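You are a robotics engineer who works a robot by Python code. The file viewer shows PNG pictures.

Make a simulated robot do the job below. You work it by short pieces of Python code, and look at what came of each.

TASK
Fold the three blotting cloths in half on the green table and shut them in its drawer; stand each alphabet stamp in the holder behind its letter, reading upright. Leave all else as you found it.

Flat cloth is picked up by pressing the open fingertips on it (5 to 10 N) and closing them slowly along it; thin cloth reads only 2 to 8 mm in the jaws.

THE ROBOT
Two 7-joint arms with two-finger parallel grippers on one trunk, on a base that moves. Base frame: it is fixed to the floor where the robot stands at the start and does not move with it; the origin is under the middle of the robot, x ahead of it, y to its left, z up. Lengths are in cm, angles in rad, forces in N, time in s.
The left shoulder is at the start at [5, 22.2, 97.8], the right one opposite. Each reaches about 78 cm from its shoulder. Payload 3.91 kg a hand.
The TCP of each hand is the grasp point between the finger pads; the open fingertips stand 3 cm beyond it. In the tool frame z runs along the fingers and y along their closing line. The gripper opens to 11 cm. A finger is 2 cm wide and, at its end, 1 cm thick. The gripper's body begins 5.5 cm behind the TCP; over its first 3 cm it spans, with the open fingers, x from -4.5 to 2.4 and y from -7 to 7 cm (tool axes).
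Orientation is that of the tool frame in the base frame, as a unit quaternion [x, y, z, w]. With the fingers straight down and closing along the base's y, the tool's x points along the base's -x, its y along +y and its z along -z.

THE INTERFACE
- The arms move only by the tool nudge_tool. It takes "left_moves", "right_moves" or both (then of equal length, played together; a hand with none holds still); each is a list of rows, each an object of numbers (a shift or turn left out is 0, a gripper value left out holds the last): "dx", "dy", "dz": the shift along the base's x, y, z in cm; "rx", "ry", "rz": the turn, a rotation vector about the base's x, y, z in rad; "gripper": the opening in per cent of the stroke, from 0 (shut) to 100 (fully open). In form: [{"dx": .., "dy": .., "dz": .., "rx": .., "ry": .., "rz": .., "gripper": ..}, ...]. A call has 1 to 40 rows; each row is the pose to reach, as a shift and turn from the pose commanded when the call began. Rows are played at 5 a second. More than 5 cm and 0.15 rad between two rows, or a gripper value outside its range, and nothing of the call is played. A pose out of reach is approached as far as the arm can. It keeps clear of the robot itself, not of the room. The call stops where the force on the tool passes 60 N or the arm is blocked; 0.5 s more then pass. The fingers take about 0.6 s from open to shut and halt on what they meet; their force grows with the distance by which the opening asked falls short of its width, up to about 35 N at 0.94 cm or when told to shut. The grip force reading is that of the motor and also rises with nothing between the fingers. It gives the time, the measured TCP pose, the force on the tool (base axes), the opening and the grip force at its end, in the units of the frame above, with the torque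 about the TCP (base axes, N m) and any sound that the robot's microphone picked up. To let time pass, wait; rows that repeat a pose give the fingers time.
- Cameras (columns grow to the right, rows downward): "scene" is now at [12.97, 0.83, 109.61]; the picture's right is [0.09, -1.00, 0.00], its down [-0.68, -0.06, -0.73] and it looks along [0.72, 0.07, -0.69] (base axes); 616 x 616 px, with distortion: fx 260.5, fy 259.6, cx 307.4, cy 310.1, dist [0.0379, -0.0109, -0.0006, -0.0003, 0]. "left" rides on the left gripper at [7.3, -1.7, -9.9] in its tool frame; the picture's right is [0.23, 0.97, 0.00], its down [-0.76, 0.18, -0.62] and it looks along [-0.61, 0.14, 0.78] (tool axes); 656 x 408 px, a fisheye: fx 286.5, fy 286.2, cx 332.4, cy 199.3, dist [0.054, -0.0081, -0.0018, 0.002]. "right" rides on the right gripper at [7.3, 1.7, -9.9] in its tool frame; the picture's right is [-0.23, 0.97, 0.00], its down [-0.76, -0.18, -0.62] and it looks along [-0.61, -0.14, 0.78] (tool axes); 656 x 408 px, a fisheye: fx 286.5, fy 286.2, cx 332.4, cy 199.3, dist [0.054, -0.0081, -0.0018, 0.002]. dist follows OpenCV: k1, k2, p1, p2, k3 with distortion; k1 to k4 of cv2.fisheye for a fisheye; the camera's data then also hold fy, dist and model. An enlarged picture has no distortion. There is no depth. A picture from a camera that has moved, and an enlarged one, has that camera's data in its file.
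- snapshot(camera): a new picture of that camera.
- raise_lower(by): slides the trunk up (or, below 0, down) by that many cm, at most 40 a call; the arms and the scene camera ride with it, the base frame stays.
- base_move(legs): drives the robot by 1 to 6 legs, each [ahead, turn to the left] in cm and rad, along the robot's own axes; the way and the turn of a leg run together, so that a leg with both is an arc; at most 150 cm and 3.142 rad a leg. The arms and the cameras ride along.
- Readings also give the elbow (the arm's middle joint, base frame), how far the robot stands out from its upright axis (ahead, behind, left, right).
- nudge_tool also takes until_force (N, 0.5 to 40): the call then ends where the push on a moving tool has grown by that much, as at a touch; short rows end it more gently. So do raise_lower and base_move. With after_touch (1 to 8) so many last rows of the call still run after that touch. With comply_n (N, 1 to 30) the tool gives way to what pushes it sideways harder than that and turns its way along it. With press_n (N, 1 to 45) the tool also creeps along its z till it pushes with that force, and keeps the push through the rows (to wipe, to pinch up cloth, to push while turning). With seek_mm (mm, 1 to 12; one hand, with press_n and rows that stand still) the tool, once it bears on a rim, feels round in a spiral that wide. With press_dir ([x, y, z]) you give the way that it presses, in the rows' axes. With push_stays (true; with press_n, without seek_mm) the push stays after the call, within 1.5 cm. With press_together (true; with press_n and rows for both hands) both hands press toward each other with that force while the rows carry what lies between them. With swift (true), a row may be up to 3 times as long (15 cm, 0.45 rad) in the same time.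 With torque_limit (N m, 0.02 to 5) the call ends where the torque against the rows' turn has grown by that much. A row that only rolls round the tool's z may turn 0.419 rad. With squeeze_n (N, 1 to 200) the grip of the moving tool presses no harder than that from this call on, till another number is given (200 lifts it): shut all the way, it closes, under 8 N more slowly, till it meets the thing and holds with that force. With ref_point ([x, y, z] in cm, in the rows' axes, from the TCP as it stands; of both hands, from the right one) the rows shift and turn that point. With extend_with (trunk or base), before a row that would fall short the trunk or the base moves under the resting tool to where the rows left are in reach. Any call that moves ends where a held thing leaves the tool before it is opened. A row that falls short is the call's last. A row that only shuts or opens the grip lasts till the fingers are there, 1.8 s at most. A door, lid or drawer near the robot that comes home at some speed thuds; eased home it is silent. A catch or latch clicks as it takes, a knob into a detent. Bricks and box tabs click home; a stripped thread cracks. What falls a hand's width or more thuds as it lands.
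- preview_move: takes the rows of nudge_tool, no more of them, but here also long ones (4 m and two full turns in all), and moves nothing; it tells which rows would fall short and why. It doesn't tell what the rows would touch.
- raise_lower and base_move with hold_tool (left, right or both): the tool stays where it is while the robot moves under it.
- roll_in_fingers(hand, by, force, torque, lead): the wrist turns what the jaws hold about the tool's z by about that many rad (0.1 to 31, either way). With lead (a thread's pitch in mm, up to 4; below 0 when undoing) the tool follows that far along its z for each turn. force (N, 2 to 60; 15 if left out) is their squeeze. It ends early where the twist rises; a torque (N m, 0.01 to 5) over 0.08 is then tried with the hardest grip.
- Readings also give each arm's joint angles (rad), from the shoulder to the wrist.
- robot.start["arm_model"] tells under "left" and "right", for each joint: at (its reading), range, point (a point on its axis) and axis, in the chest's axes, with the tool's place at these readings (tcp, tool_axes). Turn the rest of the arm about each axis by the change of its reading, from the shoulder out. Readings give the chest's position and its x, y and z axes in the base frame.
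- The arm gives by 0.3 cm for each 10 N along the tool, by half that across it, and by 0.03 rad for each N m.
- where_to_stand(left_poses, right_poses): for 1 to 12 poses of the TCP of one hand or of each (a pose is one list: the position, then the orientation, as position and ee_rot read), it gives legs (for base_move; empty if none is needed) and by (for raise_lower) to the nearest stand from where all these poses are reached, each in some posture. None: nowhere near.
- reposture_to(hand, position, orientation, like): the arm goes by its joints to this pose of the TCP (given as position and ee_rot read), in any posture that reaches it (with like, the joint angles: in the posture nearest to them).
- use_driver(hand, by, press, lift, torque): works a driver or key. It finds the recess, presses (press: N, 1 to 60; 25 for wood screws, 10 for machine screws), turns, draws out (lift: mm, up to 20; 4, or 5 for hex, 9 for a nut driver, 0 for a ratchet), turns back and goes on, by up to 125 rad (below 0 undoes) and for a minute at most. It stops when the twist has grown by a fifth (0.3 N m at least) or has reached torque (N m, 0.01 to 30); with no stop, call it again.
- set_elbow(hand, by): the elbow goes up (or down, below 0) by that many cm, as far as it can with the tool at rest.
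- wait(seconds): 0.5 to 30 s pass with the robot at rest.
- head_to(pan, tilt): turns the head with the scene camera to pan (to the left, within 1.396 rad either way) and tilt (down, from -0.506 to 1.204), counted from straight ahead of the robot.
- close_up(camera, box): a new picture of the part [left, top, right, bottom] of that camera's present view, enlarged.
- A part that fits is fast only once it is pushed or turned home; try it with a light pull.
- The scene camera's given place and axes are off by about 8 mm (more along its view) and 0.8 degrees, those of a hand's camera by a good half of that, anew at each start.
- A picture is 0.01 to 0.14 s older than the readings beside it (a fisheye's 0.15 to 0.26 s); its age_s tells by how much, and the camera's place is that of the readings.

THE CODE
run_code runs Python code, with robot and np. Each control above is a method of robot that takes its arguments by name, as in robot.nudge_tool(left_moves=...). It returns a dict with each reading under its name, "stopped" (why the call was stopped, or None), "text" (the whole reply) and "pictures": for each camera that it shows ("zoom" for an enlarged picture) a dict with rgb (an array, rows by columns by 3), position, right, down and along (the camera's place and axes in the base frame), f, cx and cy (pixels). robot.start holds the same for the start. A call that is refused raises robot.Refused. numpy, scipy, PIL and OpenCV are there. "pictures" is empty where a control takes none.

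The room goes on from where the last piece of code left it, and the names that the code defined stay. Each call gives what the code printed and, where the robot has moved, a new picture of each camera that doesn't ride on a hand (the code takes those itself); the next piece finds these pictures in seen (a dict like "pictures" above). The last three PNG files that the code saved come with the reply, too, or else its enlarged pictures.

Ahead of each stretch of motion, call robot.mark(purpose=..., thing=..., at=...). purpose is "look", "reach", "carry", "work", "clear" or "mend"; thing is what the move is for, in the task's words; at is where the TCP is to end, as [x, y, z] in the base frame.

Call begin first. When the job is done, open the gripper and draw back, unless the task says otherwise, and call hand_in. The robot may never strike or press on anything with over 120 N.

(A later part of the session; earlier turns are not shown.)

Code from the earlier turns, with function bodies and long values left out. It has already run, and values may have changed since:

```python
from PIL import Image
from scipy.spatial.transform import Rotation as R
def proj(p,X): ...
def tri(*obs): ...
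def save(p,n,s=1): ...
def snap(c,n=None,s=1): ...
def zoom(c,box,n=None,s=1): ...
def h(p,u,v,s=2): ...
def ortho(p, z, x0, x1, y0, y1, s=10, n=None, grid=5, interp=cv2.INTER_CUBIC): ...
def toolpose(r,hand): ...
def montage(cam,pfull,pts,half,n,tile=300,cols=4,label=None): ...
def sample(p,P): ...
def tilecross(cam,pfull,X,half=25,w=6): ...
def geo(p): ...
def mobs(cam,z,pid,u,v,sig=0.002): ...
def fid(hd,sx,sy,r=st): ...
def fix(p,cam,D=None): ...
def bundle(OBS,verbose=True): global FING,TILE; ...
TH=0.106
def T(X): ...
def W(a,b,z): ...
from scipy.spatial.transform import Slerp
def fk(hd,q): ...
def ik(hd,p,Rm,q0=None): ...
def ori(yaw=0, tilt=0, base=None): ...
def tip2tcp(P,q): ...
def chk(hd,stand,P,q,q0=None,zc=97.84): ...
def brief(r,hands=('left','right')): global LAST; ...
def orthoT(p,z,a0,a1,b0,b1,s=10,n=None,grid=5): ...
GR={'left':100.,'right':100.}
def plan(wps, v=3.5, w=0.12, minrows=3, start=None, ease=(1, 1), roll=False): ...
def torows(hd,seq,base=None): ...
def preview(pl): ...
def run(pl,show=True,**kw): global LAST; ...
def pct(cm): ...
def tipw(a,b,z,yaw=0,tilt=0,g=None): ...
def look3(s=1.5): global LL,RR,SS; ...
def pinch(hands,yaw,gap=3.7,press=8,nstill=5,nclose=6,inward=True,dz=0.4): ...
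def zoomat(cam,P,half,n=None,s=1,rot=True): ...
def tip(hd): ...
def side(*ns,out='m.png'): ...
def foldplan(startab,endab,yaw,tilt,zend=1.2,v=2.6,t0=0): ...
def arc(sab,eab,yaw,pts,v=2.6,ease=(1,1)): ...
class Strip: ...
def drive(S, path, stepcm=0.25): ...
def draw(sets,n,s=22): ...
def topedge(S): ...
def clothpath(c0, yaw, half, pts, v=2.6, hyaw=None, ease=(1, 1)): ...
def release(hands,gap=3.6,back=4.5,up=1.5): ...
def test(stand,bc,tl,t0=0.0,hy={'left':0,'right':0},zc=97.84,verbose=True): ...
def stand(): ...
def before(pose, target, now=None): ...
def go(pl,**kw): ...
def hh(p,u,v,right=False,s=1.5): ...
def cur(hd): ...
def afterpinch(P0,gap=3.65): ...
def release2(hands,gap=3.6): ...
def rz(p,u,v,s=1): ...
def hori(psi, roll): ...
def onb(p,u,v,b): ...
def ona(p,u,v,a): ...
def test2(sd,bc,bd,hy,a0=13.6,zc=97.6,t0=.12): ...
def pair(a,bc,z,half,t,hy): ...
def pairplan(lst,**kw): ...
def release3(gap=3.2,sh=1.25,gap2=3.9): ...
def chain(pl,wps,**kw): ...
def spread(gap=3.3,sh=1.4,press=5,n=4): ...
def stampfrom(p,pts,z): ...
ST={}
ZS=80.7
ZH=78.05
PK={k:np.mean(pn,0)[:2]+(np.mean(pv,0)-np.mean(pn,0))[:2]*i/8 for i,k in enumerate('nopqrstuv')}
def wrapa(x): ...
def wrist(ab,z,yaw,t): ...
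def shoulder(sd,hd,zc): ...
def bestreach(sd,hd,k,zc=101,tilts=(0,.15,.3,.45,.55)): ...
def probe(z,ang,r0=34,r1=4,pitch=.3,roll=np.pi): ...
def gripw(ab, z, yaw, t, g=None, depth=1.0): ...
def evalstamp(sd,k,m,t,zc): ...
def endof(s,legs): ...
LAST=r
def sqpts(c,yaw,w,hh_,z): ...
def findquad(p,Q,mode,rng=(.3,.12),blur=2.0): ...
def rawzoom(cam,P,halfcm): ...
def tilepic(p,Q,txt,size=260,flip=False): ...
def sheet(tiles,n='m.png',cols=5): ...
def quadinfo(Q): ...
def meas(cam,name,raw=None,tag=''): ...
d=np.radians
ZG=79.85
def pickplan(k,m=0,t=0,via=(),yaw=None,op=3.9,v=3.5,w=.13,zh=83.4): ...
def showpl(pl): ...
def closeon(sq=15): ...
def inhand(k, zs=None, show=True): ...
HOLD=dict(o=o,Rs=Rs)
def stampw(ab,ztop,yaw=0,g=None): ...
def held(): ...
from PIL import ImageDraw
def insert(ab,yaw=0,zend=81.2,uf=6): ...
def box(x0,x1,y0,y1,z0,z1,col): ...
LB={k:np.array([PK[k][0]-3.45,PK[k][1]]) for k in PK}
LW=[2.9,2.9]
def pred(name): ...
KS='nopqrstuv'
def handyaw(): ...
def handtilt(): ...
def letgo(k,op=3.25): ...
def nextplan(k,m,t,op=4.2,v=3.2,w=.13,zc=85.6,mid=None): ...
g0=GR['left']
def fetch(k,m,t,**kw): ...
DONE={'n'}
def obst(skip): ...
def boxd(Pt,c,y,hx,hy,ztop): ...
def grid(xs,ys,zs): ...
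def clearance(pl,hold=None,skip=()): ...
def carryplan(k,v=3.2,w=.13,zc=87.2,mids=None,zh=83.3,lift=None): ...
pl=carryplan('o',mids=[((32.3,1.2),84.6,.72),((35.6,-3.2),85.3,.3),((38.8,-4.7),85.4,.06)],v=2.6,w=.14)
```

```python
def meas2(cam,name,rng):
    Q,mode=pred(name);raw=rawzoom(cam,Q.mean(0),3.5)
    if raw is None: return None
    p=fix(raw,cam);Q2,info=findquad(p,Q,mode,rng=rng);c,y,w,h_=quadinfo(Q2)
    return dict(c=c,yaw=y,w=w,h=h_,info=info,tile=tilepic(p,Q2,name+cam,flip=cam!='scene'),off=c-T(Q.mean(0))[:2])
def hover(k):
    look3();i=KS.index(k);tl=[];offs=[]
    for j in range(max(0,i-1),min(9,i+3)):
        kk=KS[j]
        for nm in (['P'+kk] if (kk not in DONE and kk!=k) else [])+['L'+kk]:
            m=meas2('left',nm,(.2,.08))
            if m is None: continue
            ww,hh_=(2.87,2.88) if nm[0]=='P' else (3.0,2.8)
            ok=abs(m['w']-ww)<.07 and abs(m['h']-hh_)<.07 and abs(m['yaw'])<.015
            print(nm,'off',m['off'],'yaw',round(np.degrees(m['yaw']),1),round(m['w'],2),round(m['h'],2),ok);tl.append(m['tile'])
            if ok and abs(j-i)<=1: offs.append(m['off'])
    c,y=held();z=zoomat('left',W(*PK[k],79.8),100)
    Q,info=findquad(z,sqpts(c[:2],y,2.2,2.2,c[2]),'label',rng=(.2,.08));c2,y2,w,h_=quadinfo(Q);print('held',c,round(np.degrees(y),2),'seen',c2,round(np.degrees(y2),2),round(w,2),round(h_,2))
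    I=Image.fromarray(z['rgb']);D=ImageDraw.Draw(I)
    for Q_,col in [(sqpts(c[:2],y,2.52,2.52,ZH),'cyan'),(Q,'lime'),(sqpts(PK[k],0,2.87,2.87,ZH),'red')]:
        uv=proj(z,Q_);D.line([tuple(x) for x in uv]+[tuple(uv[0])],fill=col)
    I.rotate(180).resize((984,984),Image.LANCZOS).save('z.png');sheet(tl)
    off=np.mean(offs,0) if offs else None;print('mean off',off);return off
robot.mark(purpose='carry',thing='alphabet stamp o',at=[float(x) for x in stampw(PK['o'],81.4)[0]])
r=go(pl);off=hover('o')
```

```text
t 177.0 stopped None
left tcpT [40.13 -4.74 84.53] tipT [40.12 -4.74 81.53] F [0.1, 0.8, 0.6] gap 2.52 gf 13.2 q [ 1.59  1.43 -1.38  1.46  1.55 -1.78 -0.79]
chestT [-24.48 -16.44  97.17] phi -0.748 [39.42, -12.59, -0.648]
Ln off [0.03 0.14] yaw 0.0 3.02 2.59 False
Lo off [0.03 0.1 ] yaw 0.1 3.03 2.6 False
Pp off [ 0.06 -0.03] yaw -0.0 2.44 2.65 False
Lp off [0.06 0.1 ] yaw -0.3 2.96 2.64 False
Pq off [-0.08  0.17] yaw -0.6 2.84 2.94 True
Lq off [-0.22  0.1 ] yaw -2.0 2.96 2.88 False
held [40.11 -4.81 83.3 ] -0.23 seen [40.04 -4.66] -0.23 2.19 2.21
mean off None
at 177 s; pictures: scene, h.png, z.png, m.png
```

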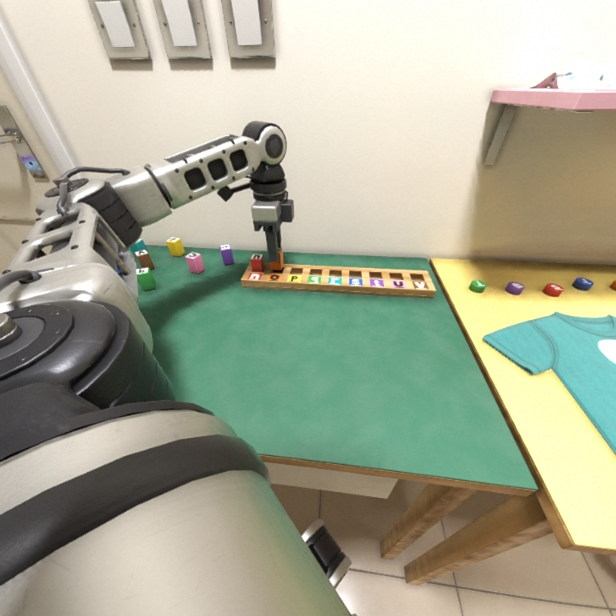

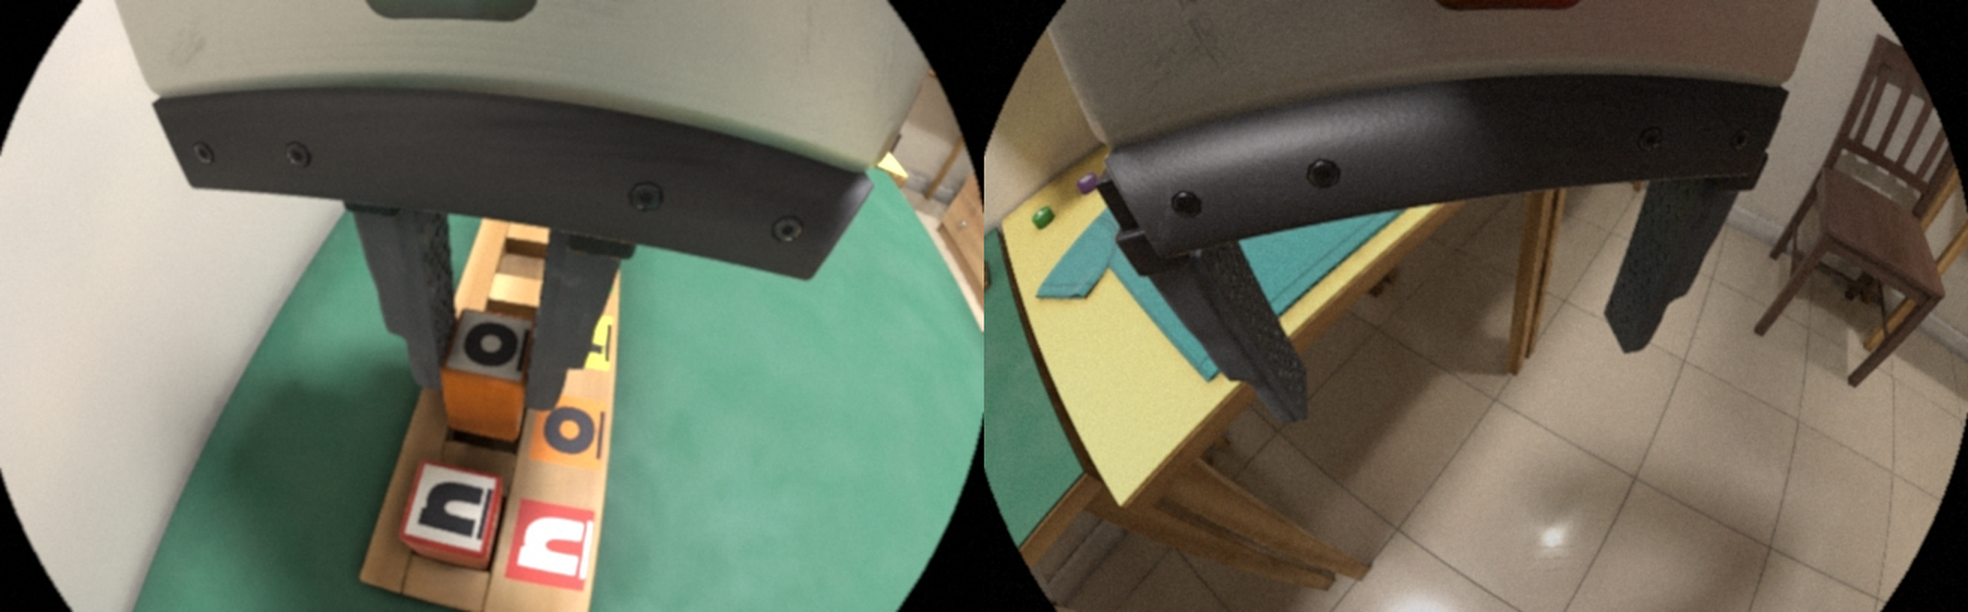

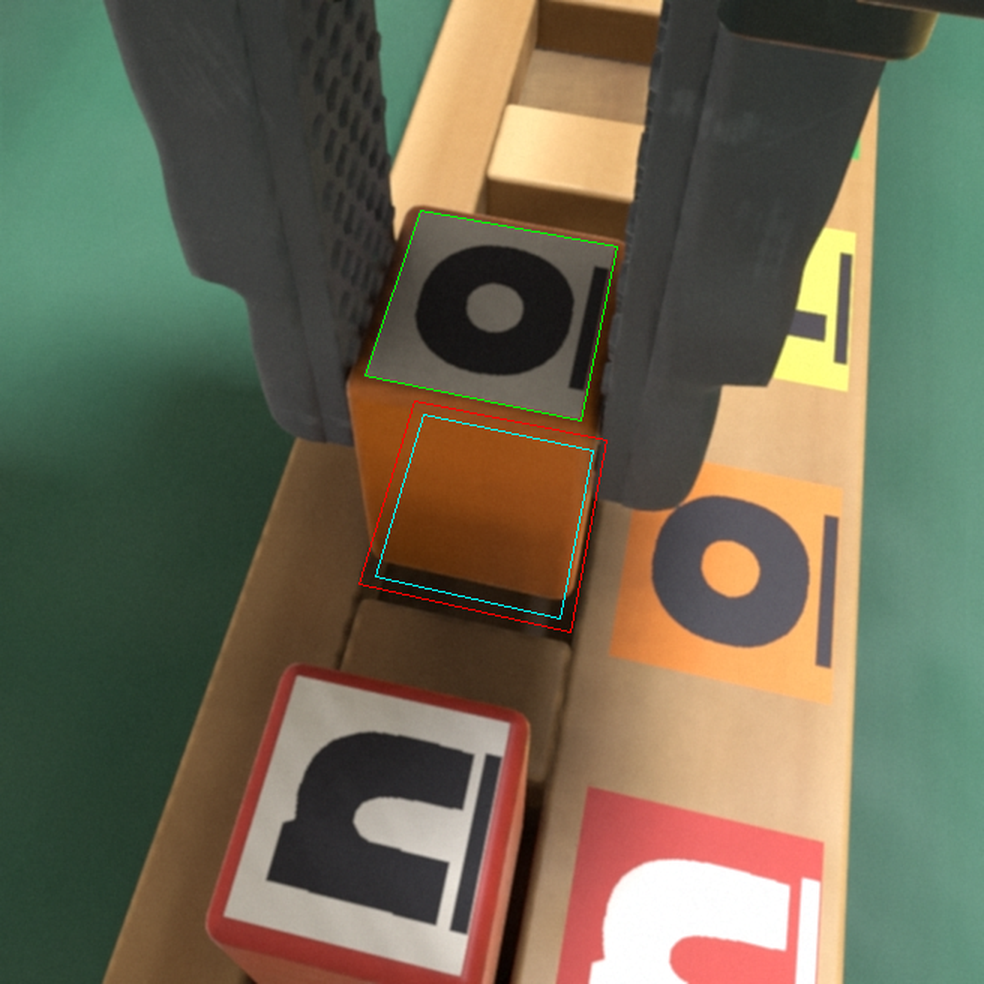

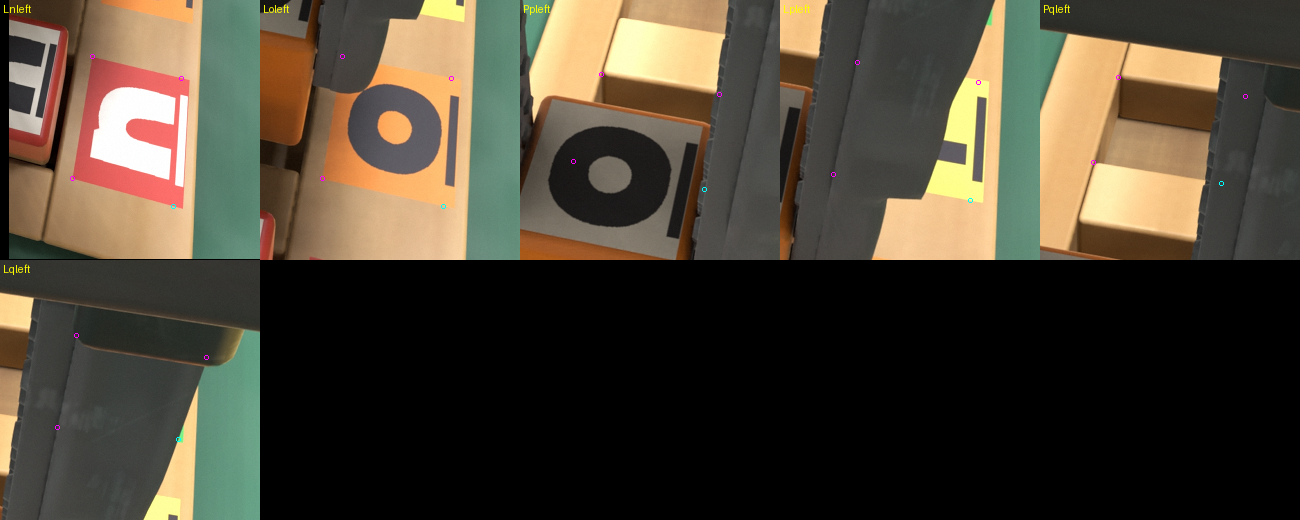

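```python
s=robot.snapshot(camera='left');print([k for k in s.keys()])
raw=s['pictures']['left'];p,q=toolpose(LAST,'left')
print(q.inv().apply(np.array(raw['position'])-p), q.inv().apply(raw['along']),q.inv().apply(raw['right']))
z=zoomat('left',W(*PK['o'],79.8),100)
print(q.inv().apply(np.array(z['position'])-p), q.inv().apply(np.array(LL['position'])-p))
c,y=held()
for i in range(2):
    raw=rawzoom('left',W(c[0],c[1],c[2]),3.5);pp=fix(raw,'left');Q,info=findquad(pp,sqpts(c[:2],y,2.2,2.2,c[2]),'label',rng=(.25,.08));print(quadinfo(Q),q.inv().apply(Q.mean(0)-p))
z2=zoomat('scene',W(*PK['o'],80),30,'z2.png',1.5)
```

```text
['stopped', 'text', 'taken', 'pictures']
[ 7.42 -1.69 -9.83] [-0.61  0.14  0.78] [ 0.23  0.97 -0.  ]
[ 7.24 -1.55 -9.59] [ 7.24 -1.55 -9.59]
(array([40.04, -4.66]), np.float64(-0.003985264319297428), np.float64(2.1938543275861204), np.float64(2.200300504578385)) [ 0.08 -0.08  1.23]
(array([40.04, -4.66]), np.float64(-0.003985264319295051), np.float64(2.1933451629712253), np.float64(2.2002610277756767)) [ 0.08 -0.08  1.23]
at 177 s; pictures: z2.png
```

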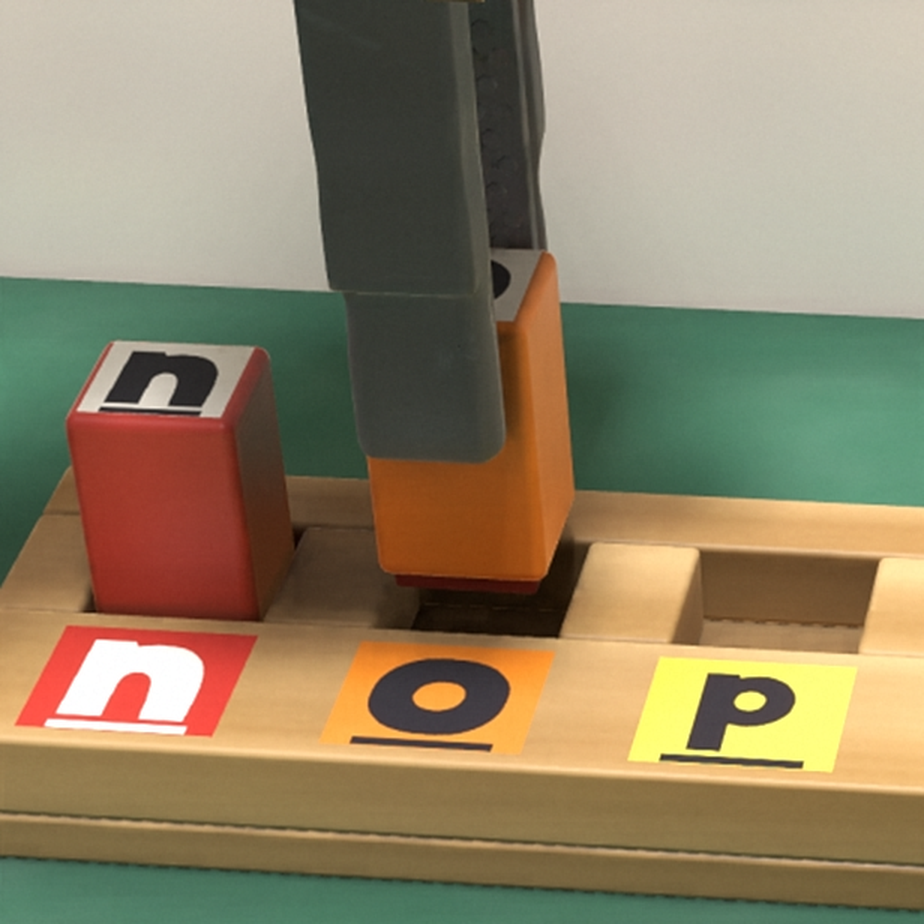

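```python
def lower(k,shift,zend=81.1):
    c,y=held();ab=c[:2]+np.array(shift)
    robot.mark(purpose='carry',thing='alphabet stamp '+k,at=[float(x) for x in stampw(ab,81.4)[0]])
    r=insert(ab,0,zend=zend);look3()
    zoomat('left',W(*PK[k],79.8),100,'z.png',1.3);zoomat('scene',W(*PK[k],80),32,'z2.png',1.3)
    return r
r=lower('o',(0.01,-.07))
```

```text
t 178.7 stopped stopped in row 6 (left hand): the force on the tool changed by as much as was asked; the commanded pose now lies on the row's line, as far along as the tool got
left tcpT [40.12 -4.87 82.65] tipT [40.12 -4.88 79.65] F [2.3, -0.3, 3.0] gap 2.52 gf 13.6 q [ 1.54  1.44 -1.4   1.47  1.55 -1.72 -0.79]
chestT [-24.49 -16.43  97.16] phi -0.748 [39.41, -12.59, -0.648]
held (array([40.11, -4.95, 81.42]), np.float64(-0.0011562491853656098))
at 179 s; pictures: scene, h.png, z.png, z2.png
```

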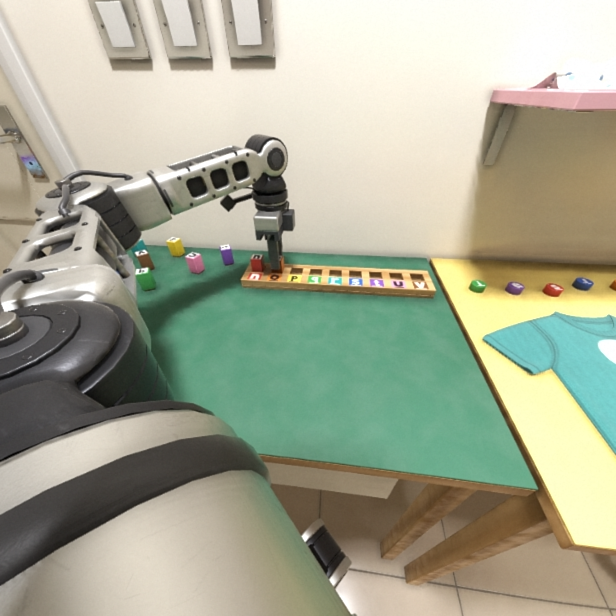

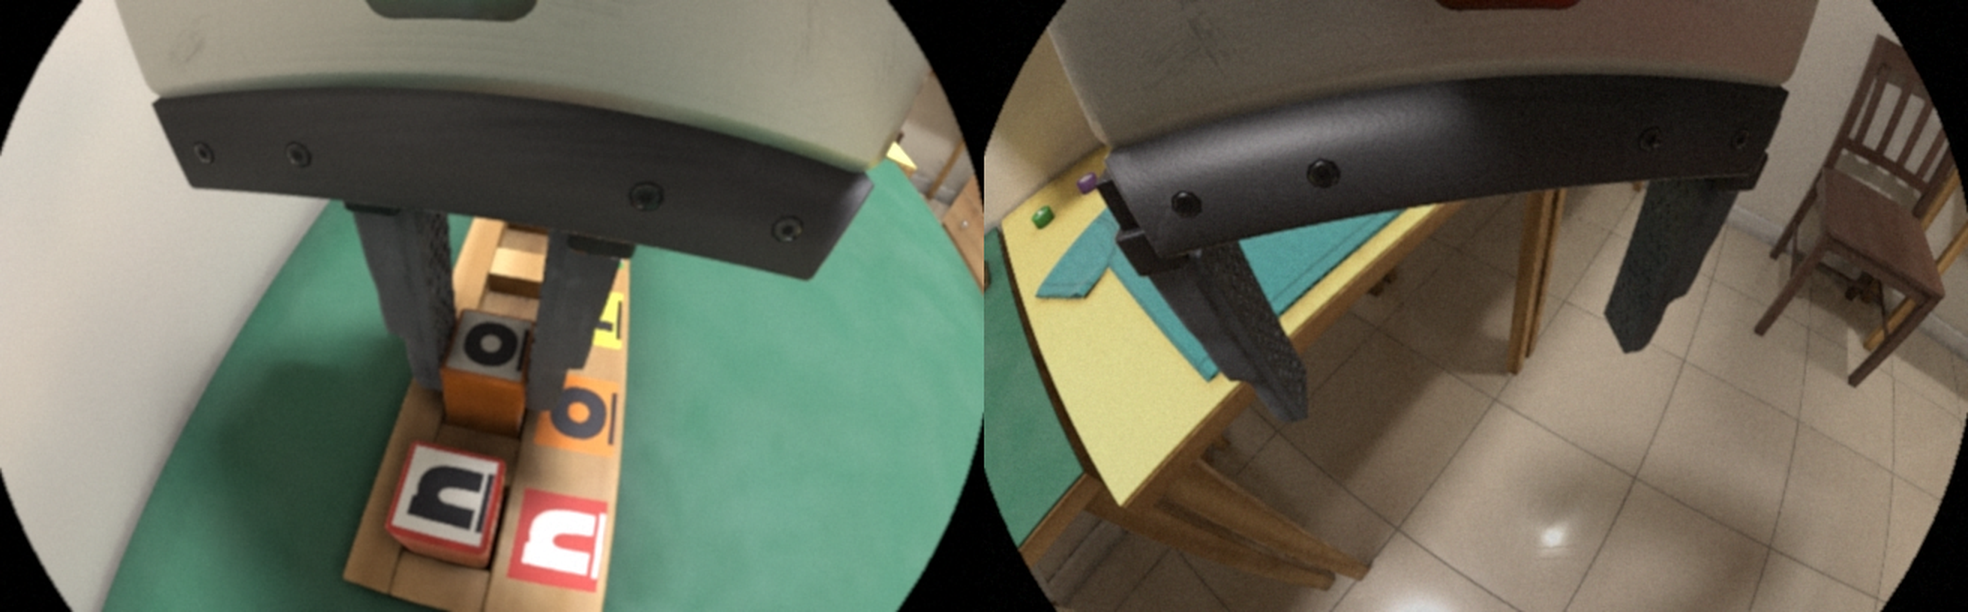

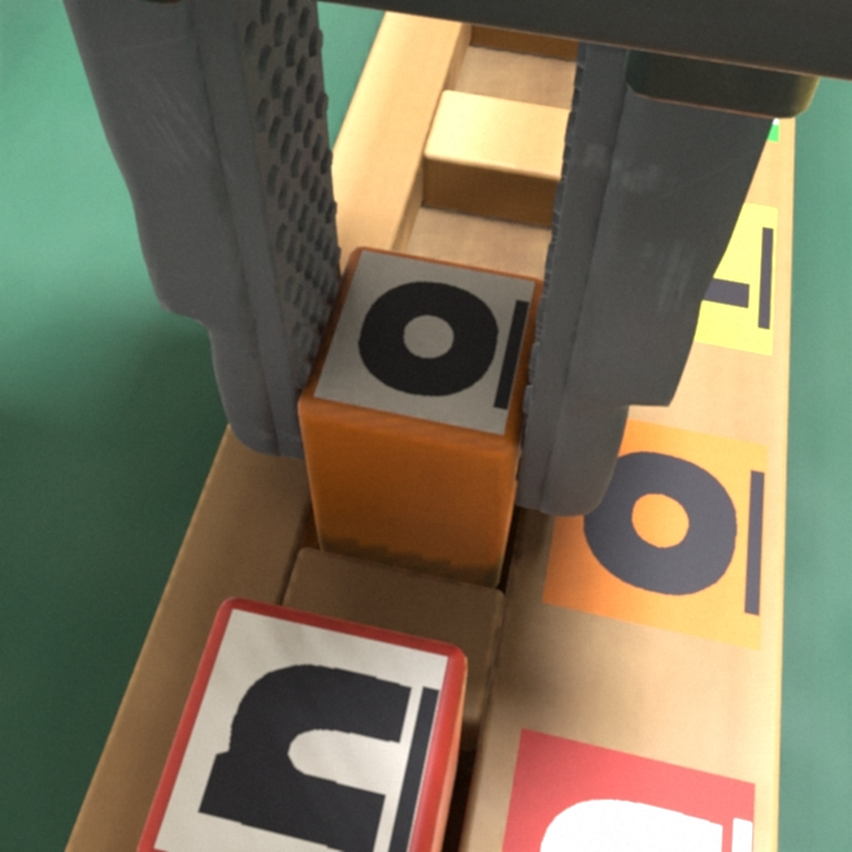

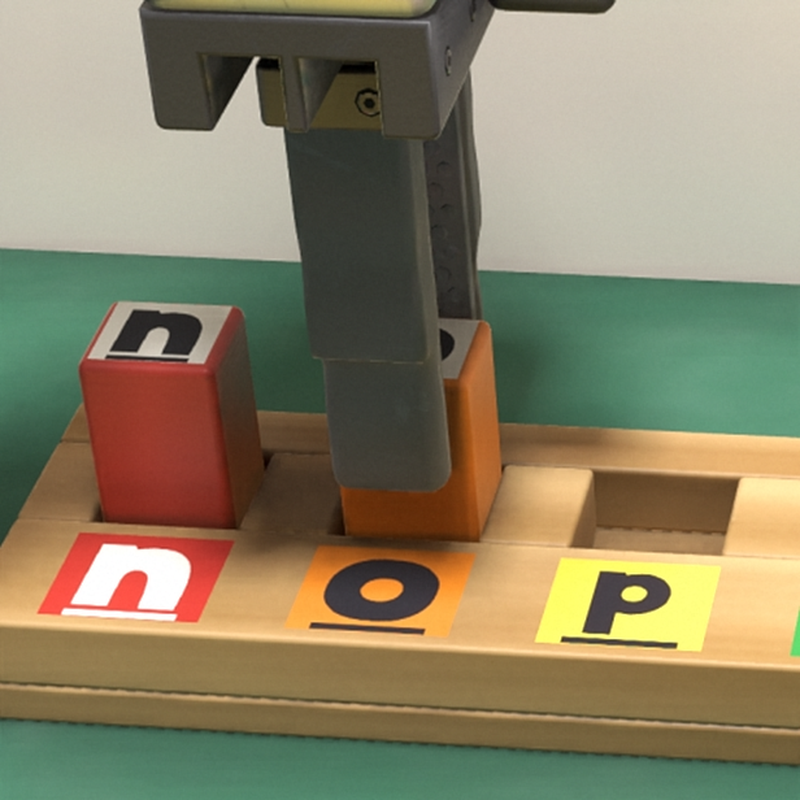

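```python
DONE.add('o')
for k,m,t in [('t',0,0),('t',0,.15),('u',-1,0),('q',0,0),('s',-1,0),('s',0,0),('v',0,0),('v',1,0),('p',0,.4),('r',0,.58)]:
    res=evalstamp(stand(),k,m,t,97.1);print(k,m,t)
    for qq,e in (res[0],res[1],res[3]): print('   ',np.round(qq,2),np.round(e,2))
g0=GR['left'];GR['left']=pct(3.25);pl=nextplan('t',0,0.12,v=2.8,zc=85.2);showpl(pl);print(clearance(pl,skip='ot'));GR['left']=g0
```

```text
t 0 0
    [ 1.68  1.49 -1.55  1.02  1.51 -1.68 -0.78] 0.0
    [ 1.78  1.46 -1.5   0.98  1.43 -1.81 -0.8 ] 0.0
    [ 1.67  0.8  -1.6   1.09  1.61 -1.64  1.05] 0.0
t 0 0.15
    [ 1.66  1.58 -1.53  1.08  1.62 -1.58 -0.8 ] 0.0
    [ 1.75  1.55 -1.46  1.05  1.54 -1.72 -0.8 ] 0.0
    [ 1.68  0.86 -1.61  1.28  1.49 -1.57  1.17] 0.0
u -1 0
    [ 1.64  1.73 -1.49  1.22  1.51 -1.7  -0.06] 0.0
    [ 1.7   1.7  -1.39  1.18  1.43 -1.85 -0.08] 0.0
    [ 1.66  0.63 -1.6   0.91  1.61 -1.64 -0.55] 0.0
q 0 0
    [ 1.57  2.06 -1.45  1.43  1.55 -1.69 -2.54] 0.0
    [ 1.57  2.03 -1.3   1.4   1.52 -1.83 -2.55] 0.0
    [ 1.68  1.21 -1.58  1.41  1.59 -1.67  0.95] 0.0
s -1 0
    [ 1.54  1.96 -1.42  1.03  1.52 -1.68 -0.16] 0.0
    [ 1.49  1.93 -1.23  0.99  1.44 -1.81 -0.18] 0.0
    [ 1.67  0.94 -1.59  1.23  1.61 -1.65 -0.53] 0.0
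s 0 0
    [ 1.54  1.96 -1.42  1.03  1.52 -1.68  1.41] 0.0
    [ 1.49  1.93 -1.23  0.99  1.44 -1.81  1.39] 0.0
    [ 1.67  0.94 -1.59  1.23  1.61 -1.65  1.04] 0.0
v 0 0
    [ 1.63  1.69 -1.42  0.71  1.41 -1.7  -2.59] 0.0
    [ 1.75  1.64 -1.25  0.65  1.16 -1.85 -2.64] 0.0
    [ 1.66  0.42 -1.6   0.62  1.61 -1.64  0.95] 0.0
v 1 0
    [ 1.63  1.69 -1.42  0.71  1.41 -1.7  -1.02] 0.0
    [ 1.75  1.64 -1.25  0.65  1.16 -1.85 -1.07] 0.0
    [ 1.66  0.42 -1.6   0.62  1.61 -1.64  2.52] 0.0
p 0 0.4
    [ 1.68  1.75 -1.55  0.9   1.59 -1.27 -0.28] 0.0
    [ 1.71  1.72 -1.38  0.87  1.45 -1.42 -0.29] 0.0
    [ 1.64  1.5  -1.56  1.86  1.24 -1.47  1.11] 0.0
r 0 0.58
    [ 1.79  1.87 -1.6   0.74  1.68 -1.13 -0.54] 0.0
    [ 1.72  1.84 -1.37  0.72  1.57 -1.25 -0.52] 0.0
    [ 1.61  1.26 -1.59  1.89  1.02 -1.48  1.4 ] 0.0
[40.12 -4.88 80.3 ] -1.57 29.5
[40.12 -4.88 82.24] -1.57 29.5
[40.81 -3.1  83.67] -1.49 34.0
[41.7  -0.77 84.17] -1.43 37.9
[42.57  1.47 84.2 ] -1.33 38.2
[43.42  3.66 84.2 ] -1.21 38.2
[44.32  5.97 84.08] -1.13 38.2
[45.2   8.29 83.42] -1.09 38.2
[45.64  9.39 81.45] -1.05 38.2
[45.64  9.39 79.5 ] -1.05 38.2
[45.64  9.39 78.86] -1.05 38.2
{'holder': (np.float64(1.71), 0), 'wall': (np.float64(2.02), 8), 'n': (np.float64(2.17), 2)}
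at 179 s; pictures: none, as the robot has not moved
```

```python
letgo('o');fetch('t',0,0.12,v=2.8,zc=85.2)
meas('scene','Hn');meas('scene','Ho')
pl=carryplan('t',v=3.6,w=.13,zc=87.4,mids=[((44.3,5.0),87.3,.85),((42,-8),87.6,.45),((40.4,-23.5),86.8,.05)],lift=85.2);showpl(pl);print(clearance(pl,'t'));print(preview(pl))
```

```text
t 179.3 stopped None
left tcpT [40.11 -4.87 82.65] tipT [40.11 -4.88 79.65] F [2.2, -0.2, 2.4] gap 3.21 gf 0.1 q [ 1.54  1.44 -1.39  1.47  1.55 -1.72 -0.79]
chestT [-24.49 -16.43  97.16] phi -0.748 [39.41, -12.59, -0.648]
t 181.9 stopped None
left tcpT [45.49  9.76 81.85] tipT [45.66  9.44 78.87] F [-0.8, 0.4, 0.5] gap 4.12 gf 0.1 q [ 1.48  1.56 -1.34  1.06  1.59 -1.61 -0.8 ]
chestT [-24.48 -16.43  97.17] phi -0.748 [39.41, -12.59, -0.648]
left  St [45.72  9.63] -59.5 2.28 2.55 [np.float64(2.9), np.float64(9.1), np.float64(0.2), np.float64(7.5)]
label in tool [-0.08  0.14  1.17] yaw -59.47296451406917
t 183.2 stopped None
left tcpT [45.48  9.76 81.84] tipT [45.65  9.45 78.86] F [0.1, 0.2, -0.1] gap 2.52 gf 13.7 q [ 1.48  1.56 -1.34  1.06  1.59 -1.61 -0.8 ]
chestT [-24.48 -16.43  97.16] phi -0.748 [39.41, -12.59, -0.648]
left  St [45.51  9.66] -59.8 2.21 2.27 [np.float64(9.8), np.float64(9.4), np.float64(8.2), np.float64(7.6)]
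label in tool [ 0.04 -0.02  1.14] yaw -59.81487172850739
held (array([45.51,  9.66, 80.7 ]), np.float64(-1.0439664533205257)) hand yaw -59.931808456271696
scene  Hn [39.98 -0.28] 0.3 2.21 2.24 [np.float64(12.6), np.float64(34.9), np.float64(13.3), np.float64(32.8)]
scene  Ho [39.9  -4.99] -0.0 2.21 2.25 [np.float64(9.6), np.float64(29.3), np.float64(11.9), np.float64(29.9)]
[45.65  9.45 79.73] -1.05 0.0
[45.59  9.2  82.31] -1.03 0.0
[45.05  7.15 84.79] -0.96 0.0
[44.28  3.9  85.51] -0.86 0.0
[43.62  0.53 85.64] -0.75 0.0
[43.02 -2.85 85.72] -0.64 0.0
[42.49 -6.25 85.76] -0.53 0.0
[42.04 -9.65 85.75] -0.43 0.0
[ 41.63 -13.07  85.68] -0.34 0.0
[ 41.27 -16.48  85.53] -0.25 0.0
[ 40.94 -19.9   85.3 ] -0.15 0.0
[ 40.67 -23.31  84.98] -0.06 0.0
[ 40.46 -26.68  84.27] -0.02 0.0
[ 40.4  -27.86  82.33] -0.0 0.0
[ 40.4  -27.86  81.46] -0.0 0.0
{'holder': (np.float64(0.5), 14), 'n': (np.float64(1.35), 4), 'o': (np.float64(1.42), 6), 'wall': (np.float64(1.99), 0)}
every row is in reach
at 183 s; pictures: scene, m0.png, h.png, m.png
```

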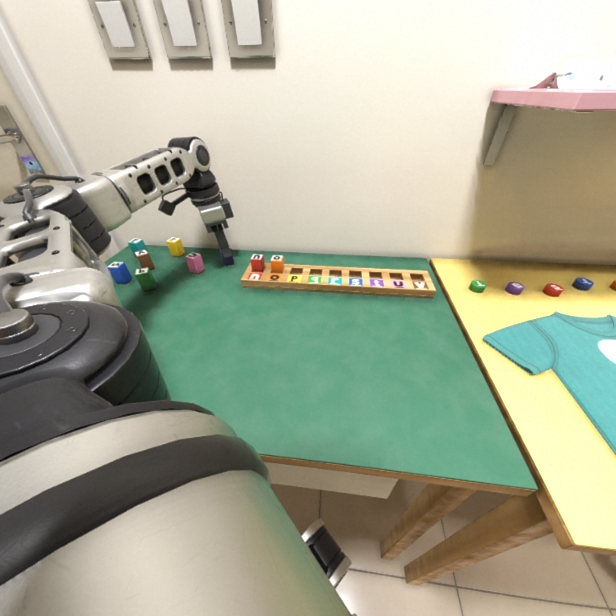

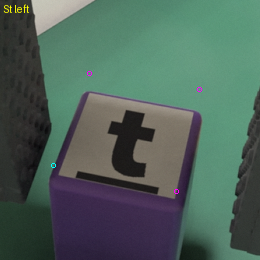

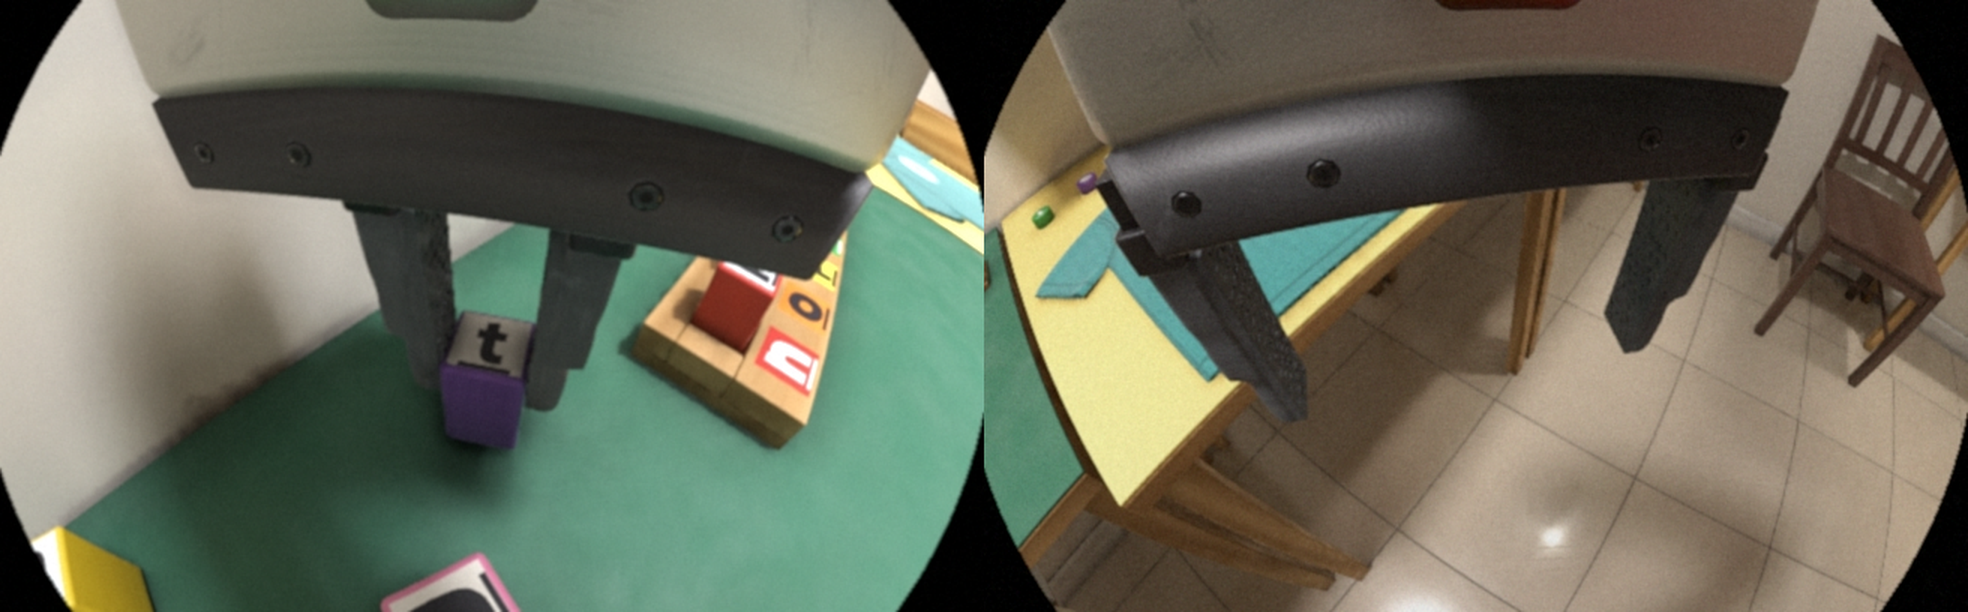

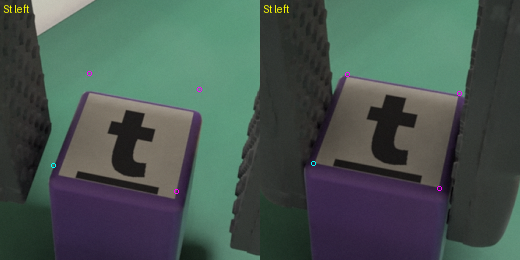

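```python
def hover(k):
    look3();i=KS.index(k);tl=[];offs=[]
    for j in range(max(0,i-1),min(9,i+2)):
        kk=KS[j]
        for nm in (['P'+kk] if (kk not in DONE and kk!=k) else [])+['L'+kk]:
            m=meas2('left',nm,(.22,.08))
            if m is None: continue
            o_=m['off'].copy()
            if nm[0]=='P': ok=abs(m['w']-2.87)<.07 and abs(m['h']-2.88)<.07 and abs(m['yaw'])<.015
            else: ok=abs(m['w']-3)<.07 and 2.5<m['h']<2.87 and abs(m['yaw'])<.015;o_[0]+=(m['h']-2.8)/2
            print(nm,'off',o_,'yaw',round(np.degrees(m['yaw']),1),round(m['w'],2),round(m['h'],2),ok);tl.append(m['tile'])
            if ok: offs.append(o_)
    c,y=held();z=zoomat('left',W(*PK[k],79.8),100)
    Q,info=findquad(z,sqpts(c[:2],y,2.2,2.2,c[2]),'label',rng=(.2,.08));c2,y2,w,h_=quadinfo(Q);print('held',c,round(np.degrees(y),2),'seen',c2,round(np.degrees(y2),2),round(w,2),round(h_,2))
    off=np.median(offs,0) if offs else np.zeros(2)
    I=Image.fromarray(z['rgb']);D=ImageDraw.Draw(I)
    for Q_,col in [(sqpts(c2,y,2.52,2.52,ZH),'cyan'),(Q,'lime'),(sqpts(PK[k]+off,0,2.87,2.87,ZH),'red'),(sqpts(c2,y,2.52,2.52,c[2]-4.2),'yellow')]:
        uv=proj(z,Q_);D.line([tuple(x) for x in uv]+[tuple(uv[0])],fill=col)
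    I.rotate(180).resize((984,984),Image.LANCZOS).save('z.png');sheet(tl)
    sh=PK[k]+off-c2;print('n',len(offs),'off',off,'shift',sh);return sh
def carry(k,pl):
    robot.mark(purpose='carry',thing='alphabet stamp '+k,at=[float(x) for x in stampw(PK[k],81.4)[0]])
    r=go(pl);return hover(k)
pl=carryplan('t',v=3.6,w=.13,mids=[((44.3,5.0),87.6,.85),((42,-8),87.8,.45),((40.4,-23.5),86.6,.05)],lift=85.2)
sh=carry('t',pl)
```

```text
t 186.6 stopped None
left tcpT [ 40.03 -27.89  84.39] tipT [ 40.4  -27.9   81.41] F [0.7, 1.8, 1.0] gap 2.52 gf 13.2 q [ 1.58  0.83 -1.37  1.23  1.4  -1.71  1.11]
chestT [-24.48 -16.43  97.19] phi -0.748 [39.41, -12.59, -0.648]
Ps off [-0.14 -0.01] yaw -0.1 2.84 2.85 True
Ls off [-0.09  0.03] yaw -0.0 2.99 2.56 True
Lt off [-0.09  0.04] yaw 0.0 2.99 2.56 True
Pu off [-0.13  0.07] yaw -0.2 2.85 2.91 True
Lu off [-0.1   0.05] yaw -0.0 3.0 2.58 True
held [ 40.13 -27.91  83.25] -0.34 seen [ 40.28 -27.91] -0.21 2.22 2.28
n 5 off [-0.1   0.04] shift [-0.23  0.08]
at 187 s; pictures: scene, h.png, z.png, m.png
```

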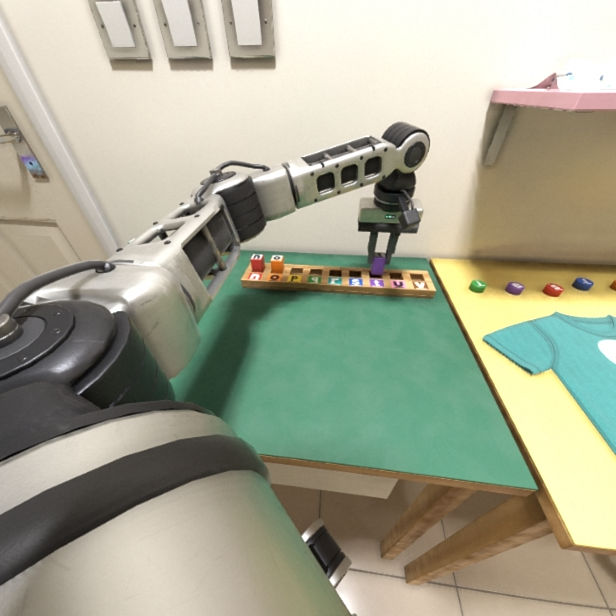

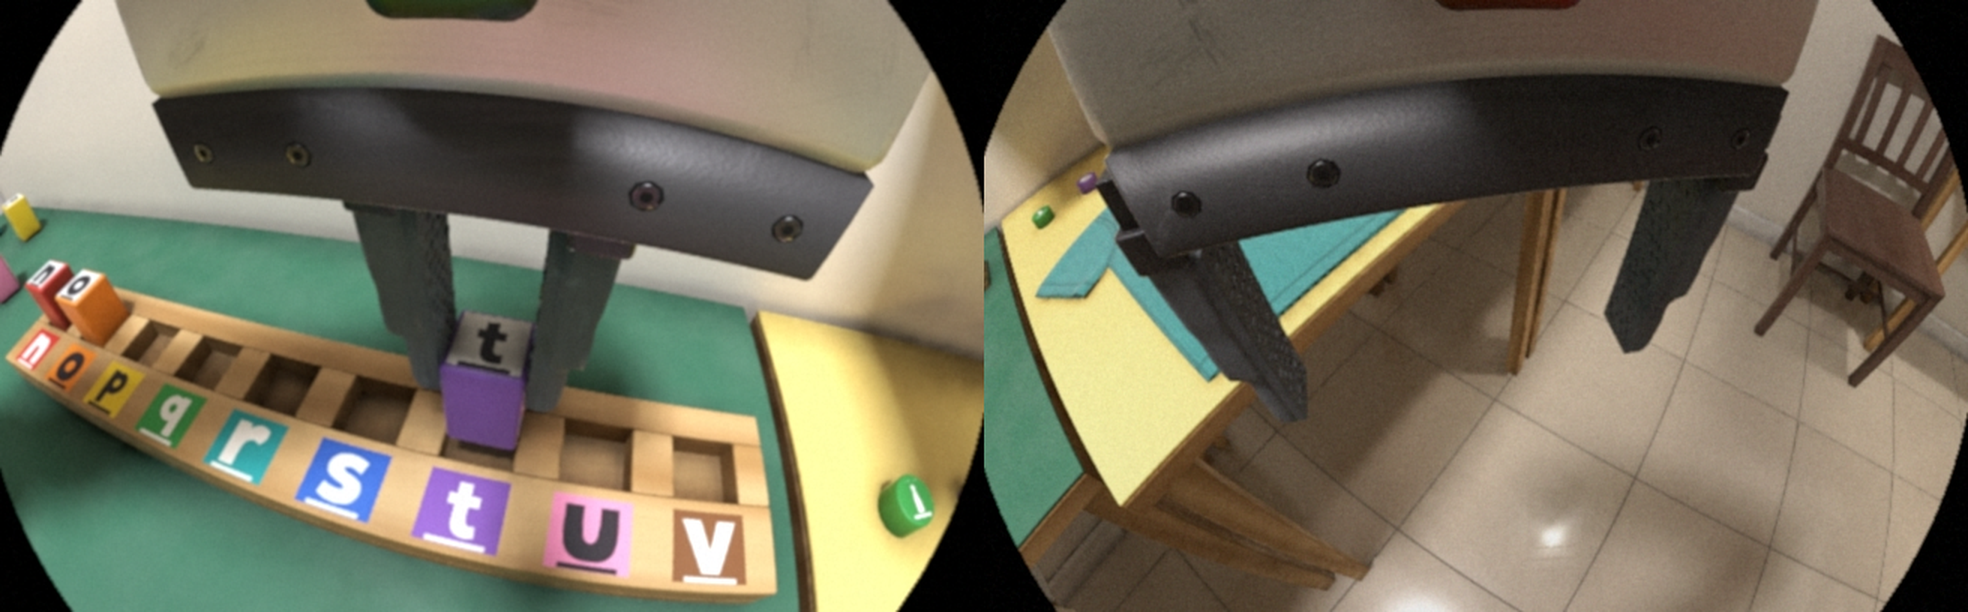

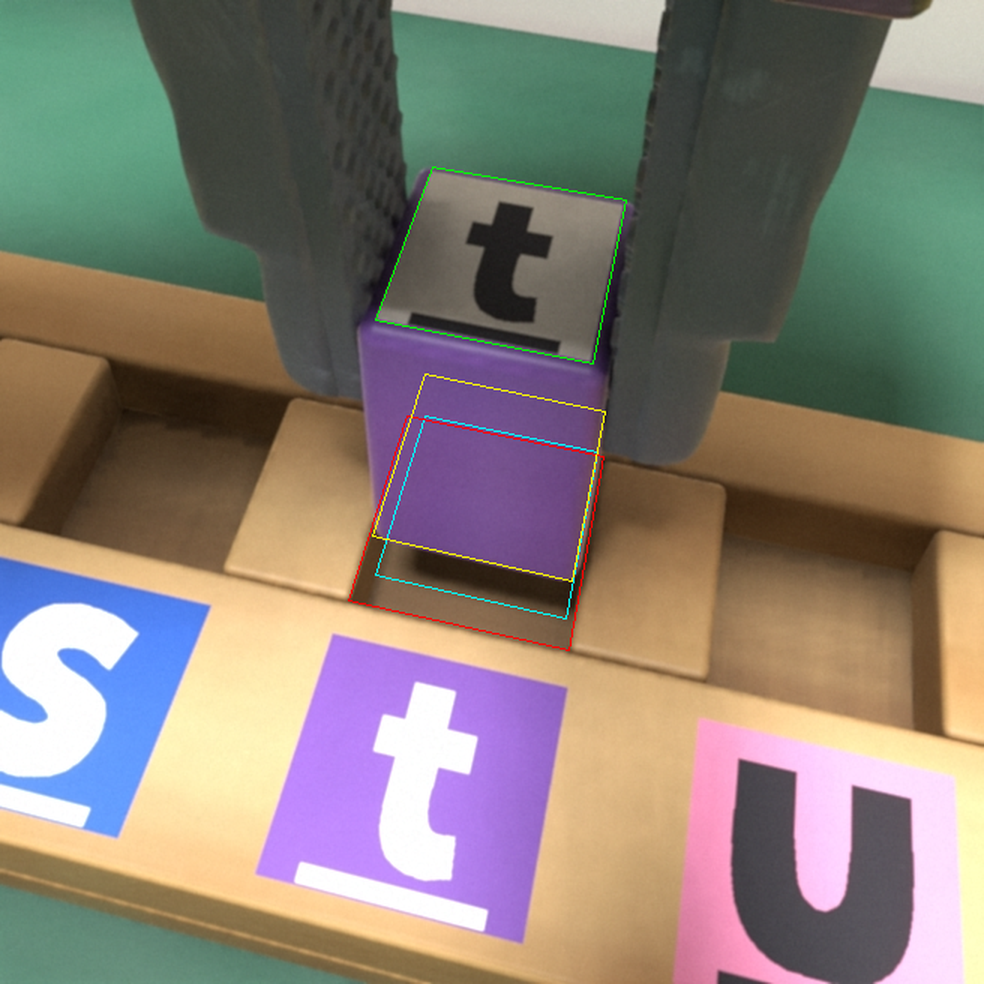

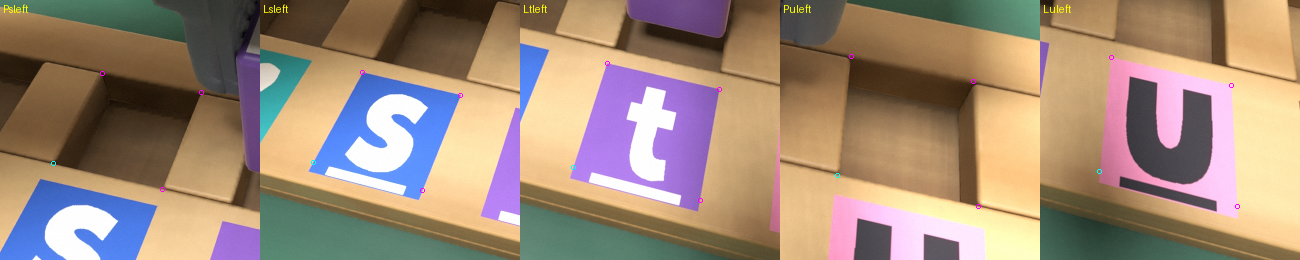

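```python
r=lower('t',(-.14,.07))
```

```text
t 188.0 stopped None
left tcpT [ 39.89 -27.8   82.59] tipT [ 40.23 -27.81  79.61] F [0.0, 0.3, 5.5] gap 2.52 gf 13.2 q [ 1.54  0.84 -1.37  1.25  1.39 -1.68  1.13]
chestT [-24.52 -16.42  97.2 ] phi -0.748 [39.41, -12.59, -0.648]
held (array([ 39.98, -27.83,  81.45]), np.float64(0.002009775367152855))
at 188 s; pictures: scene, h.png, z.png, z2.png
```

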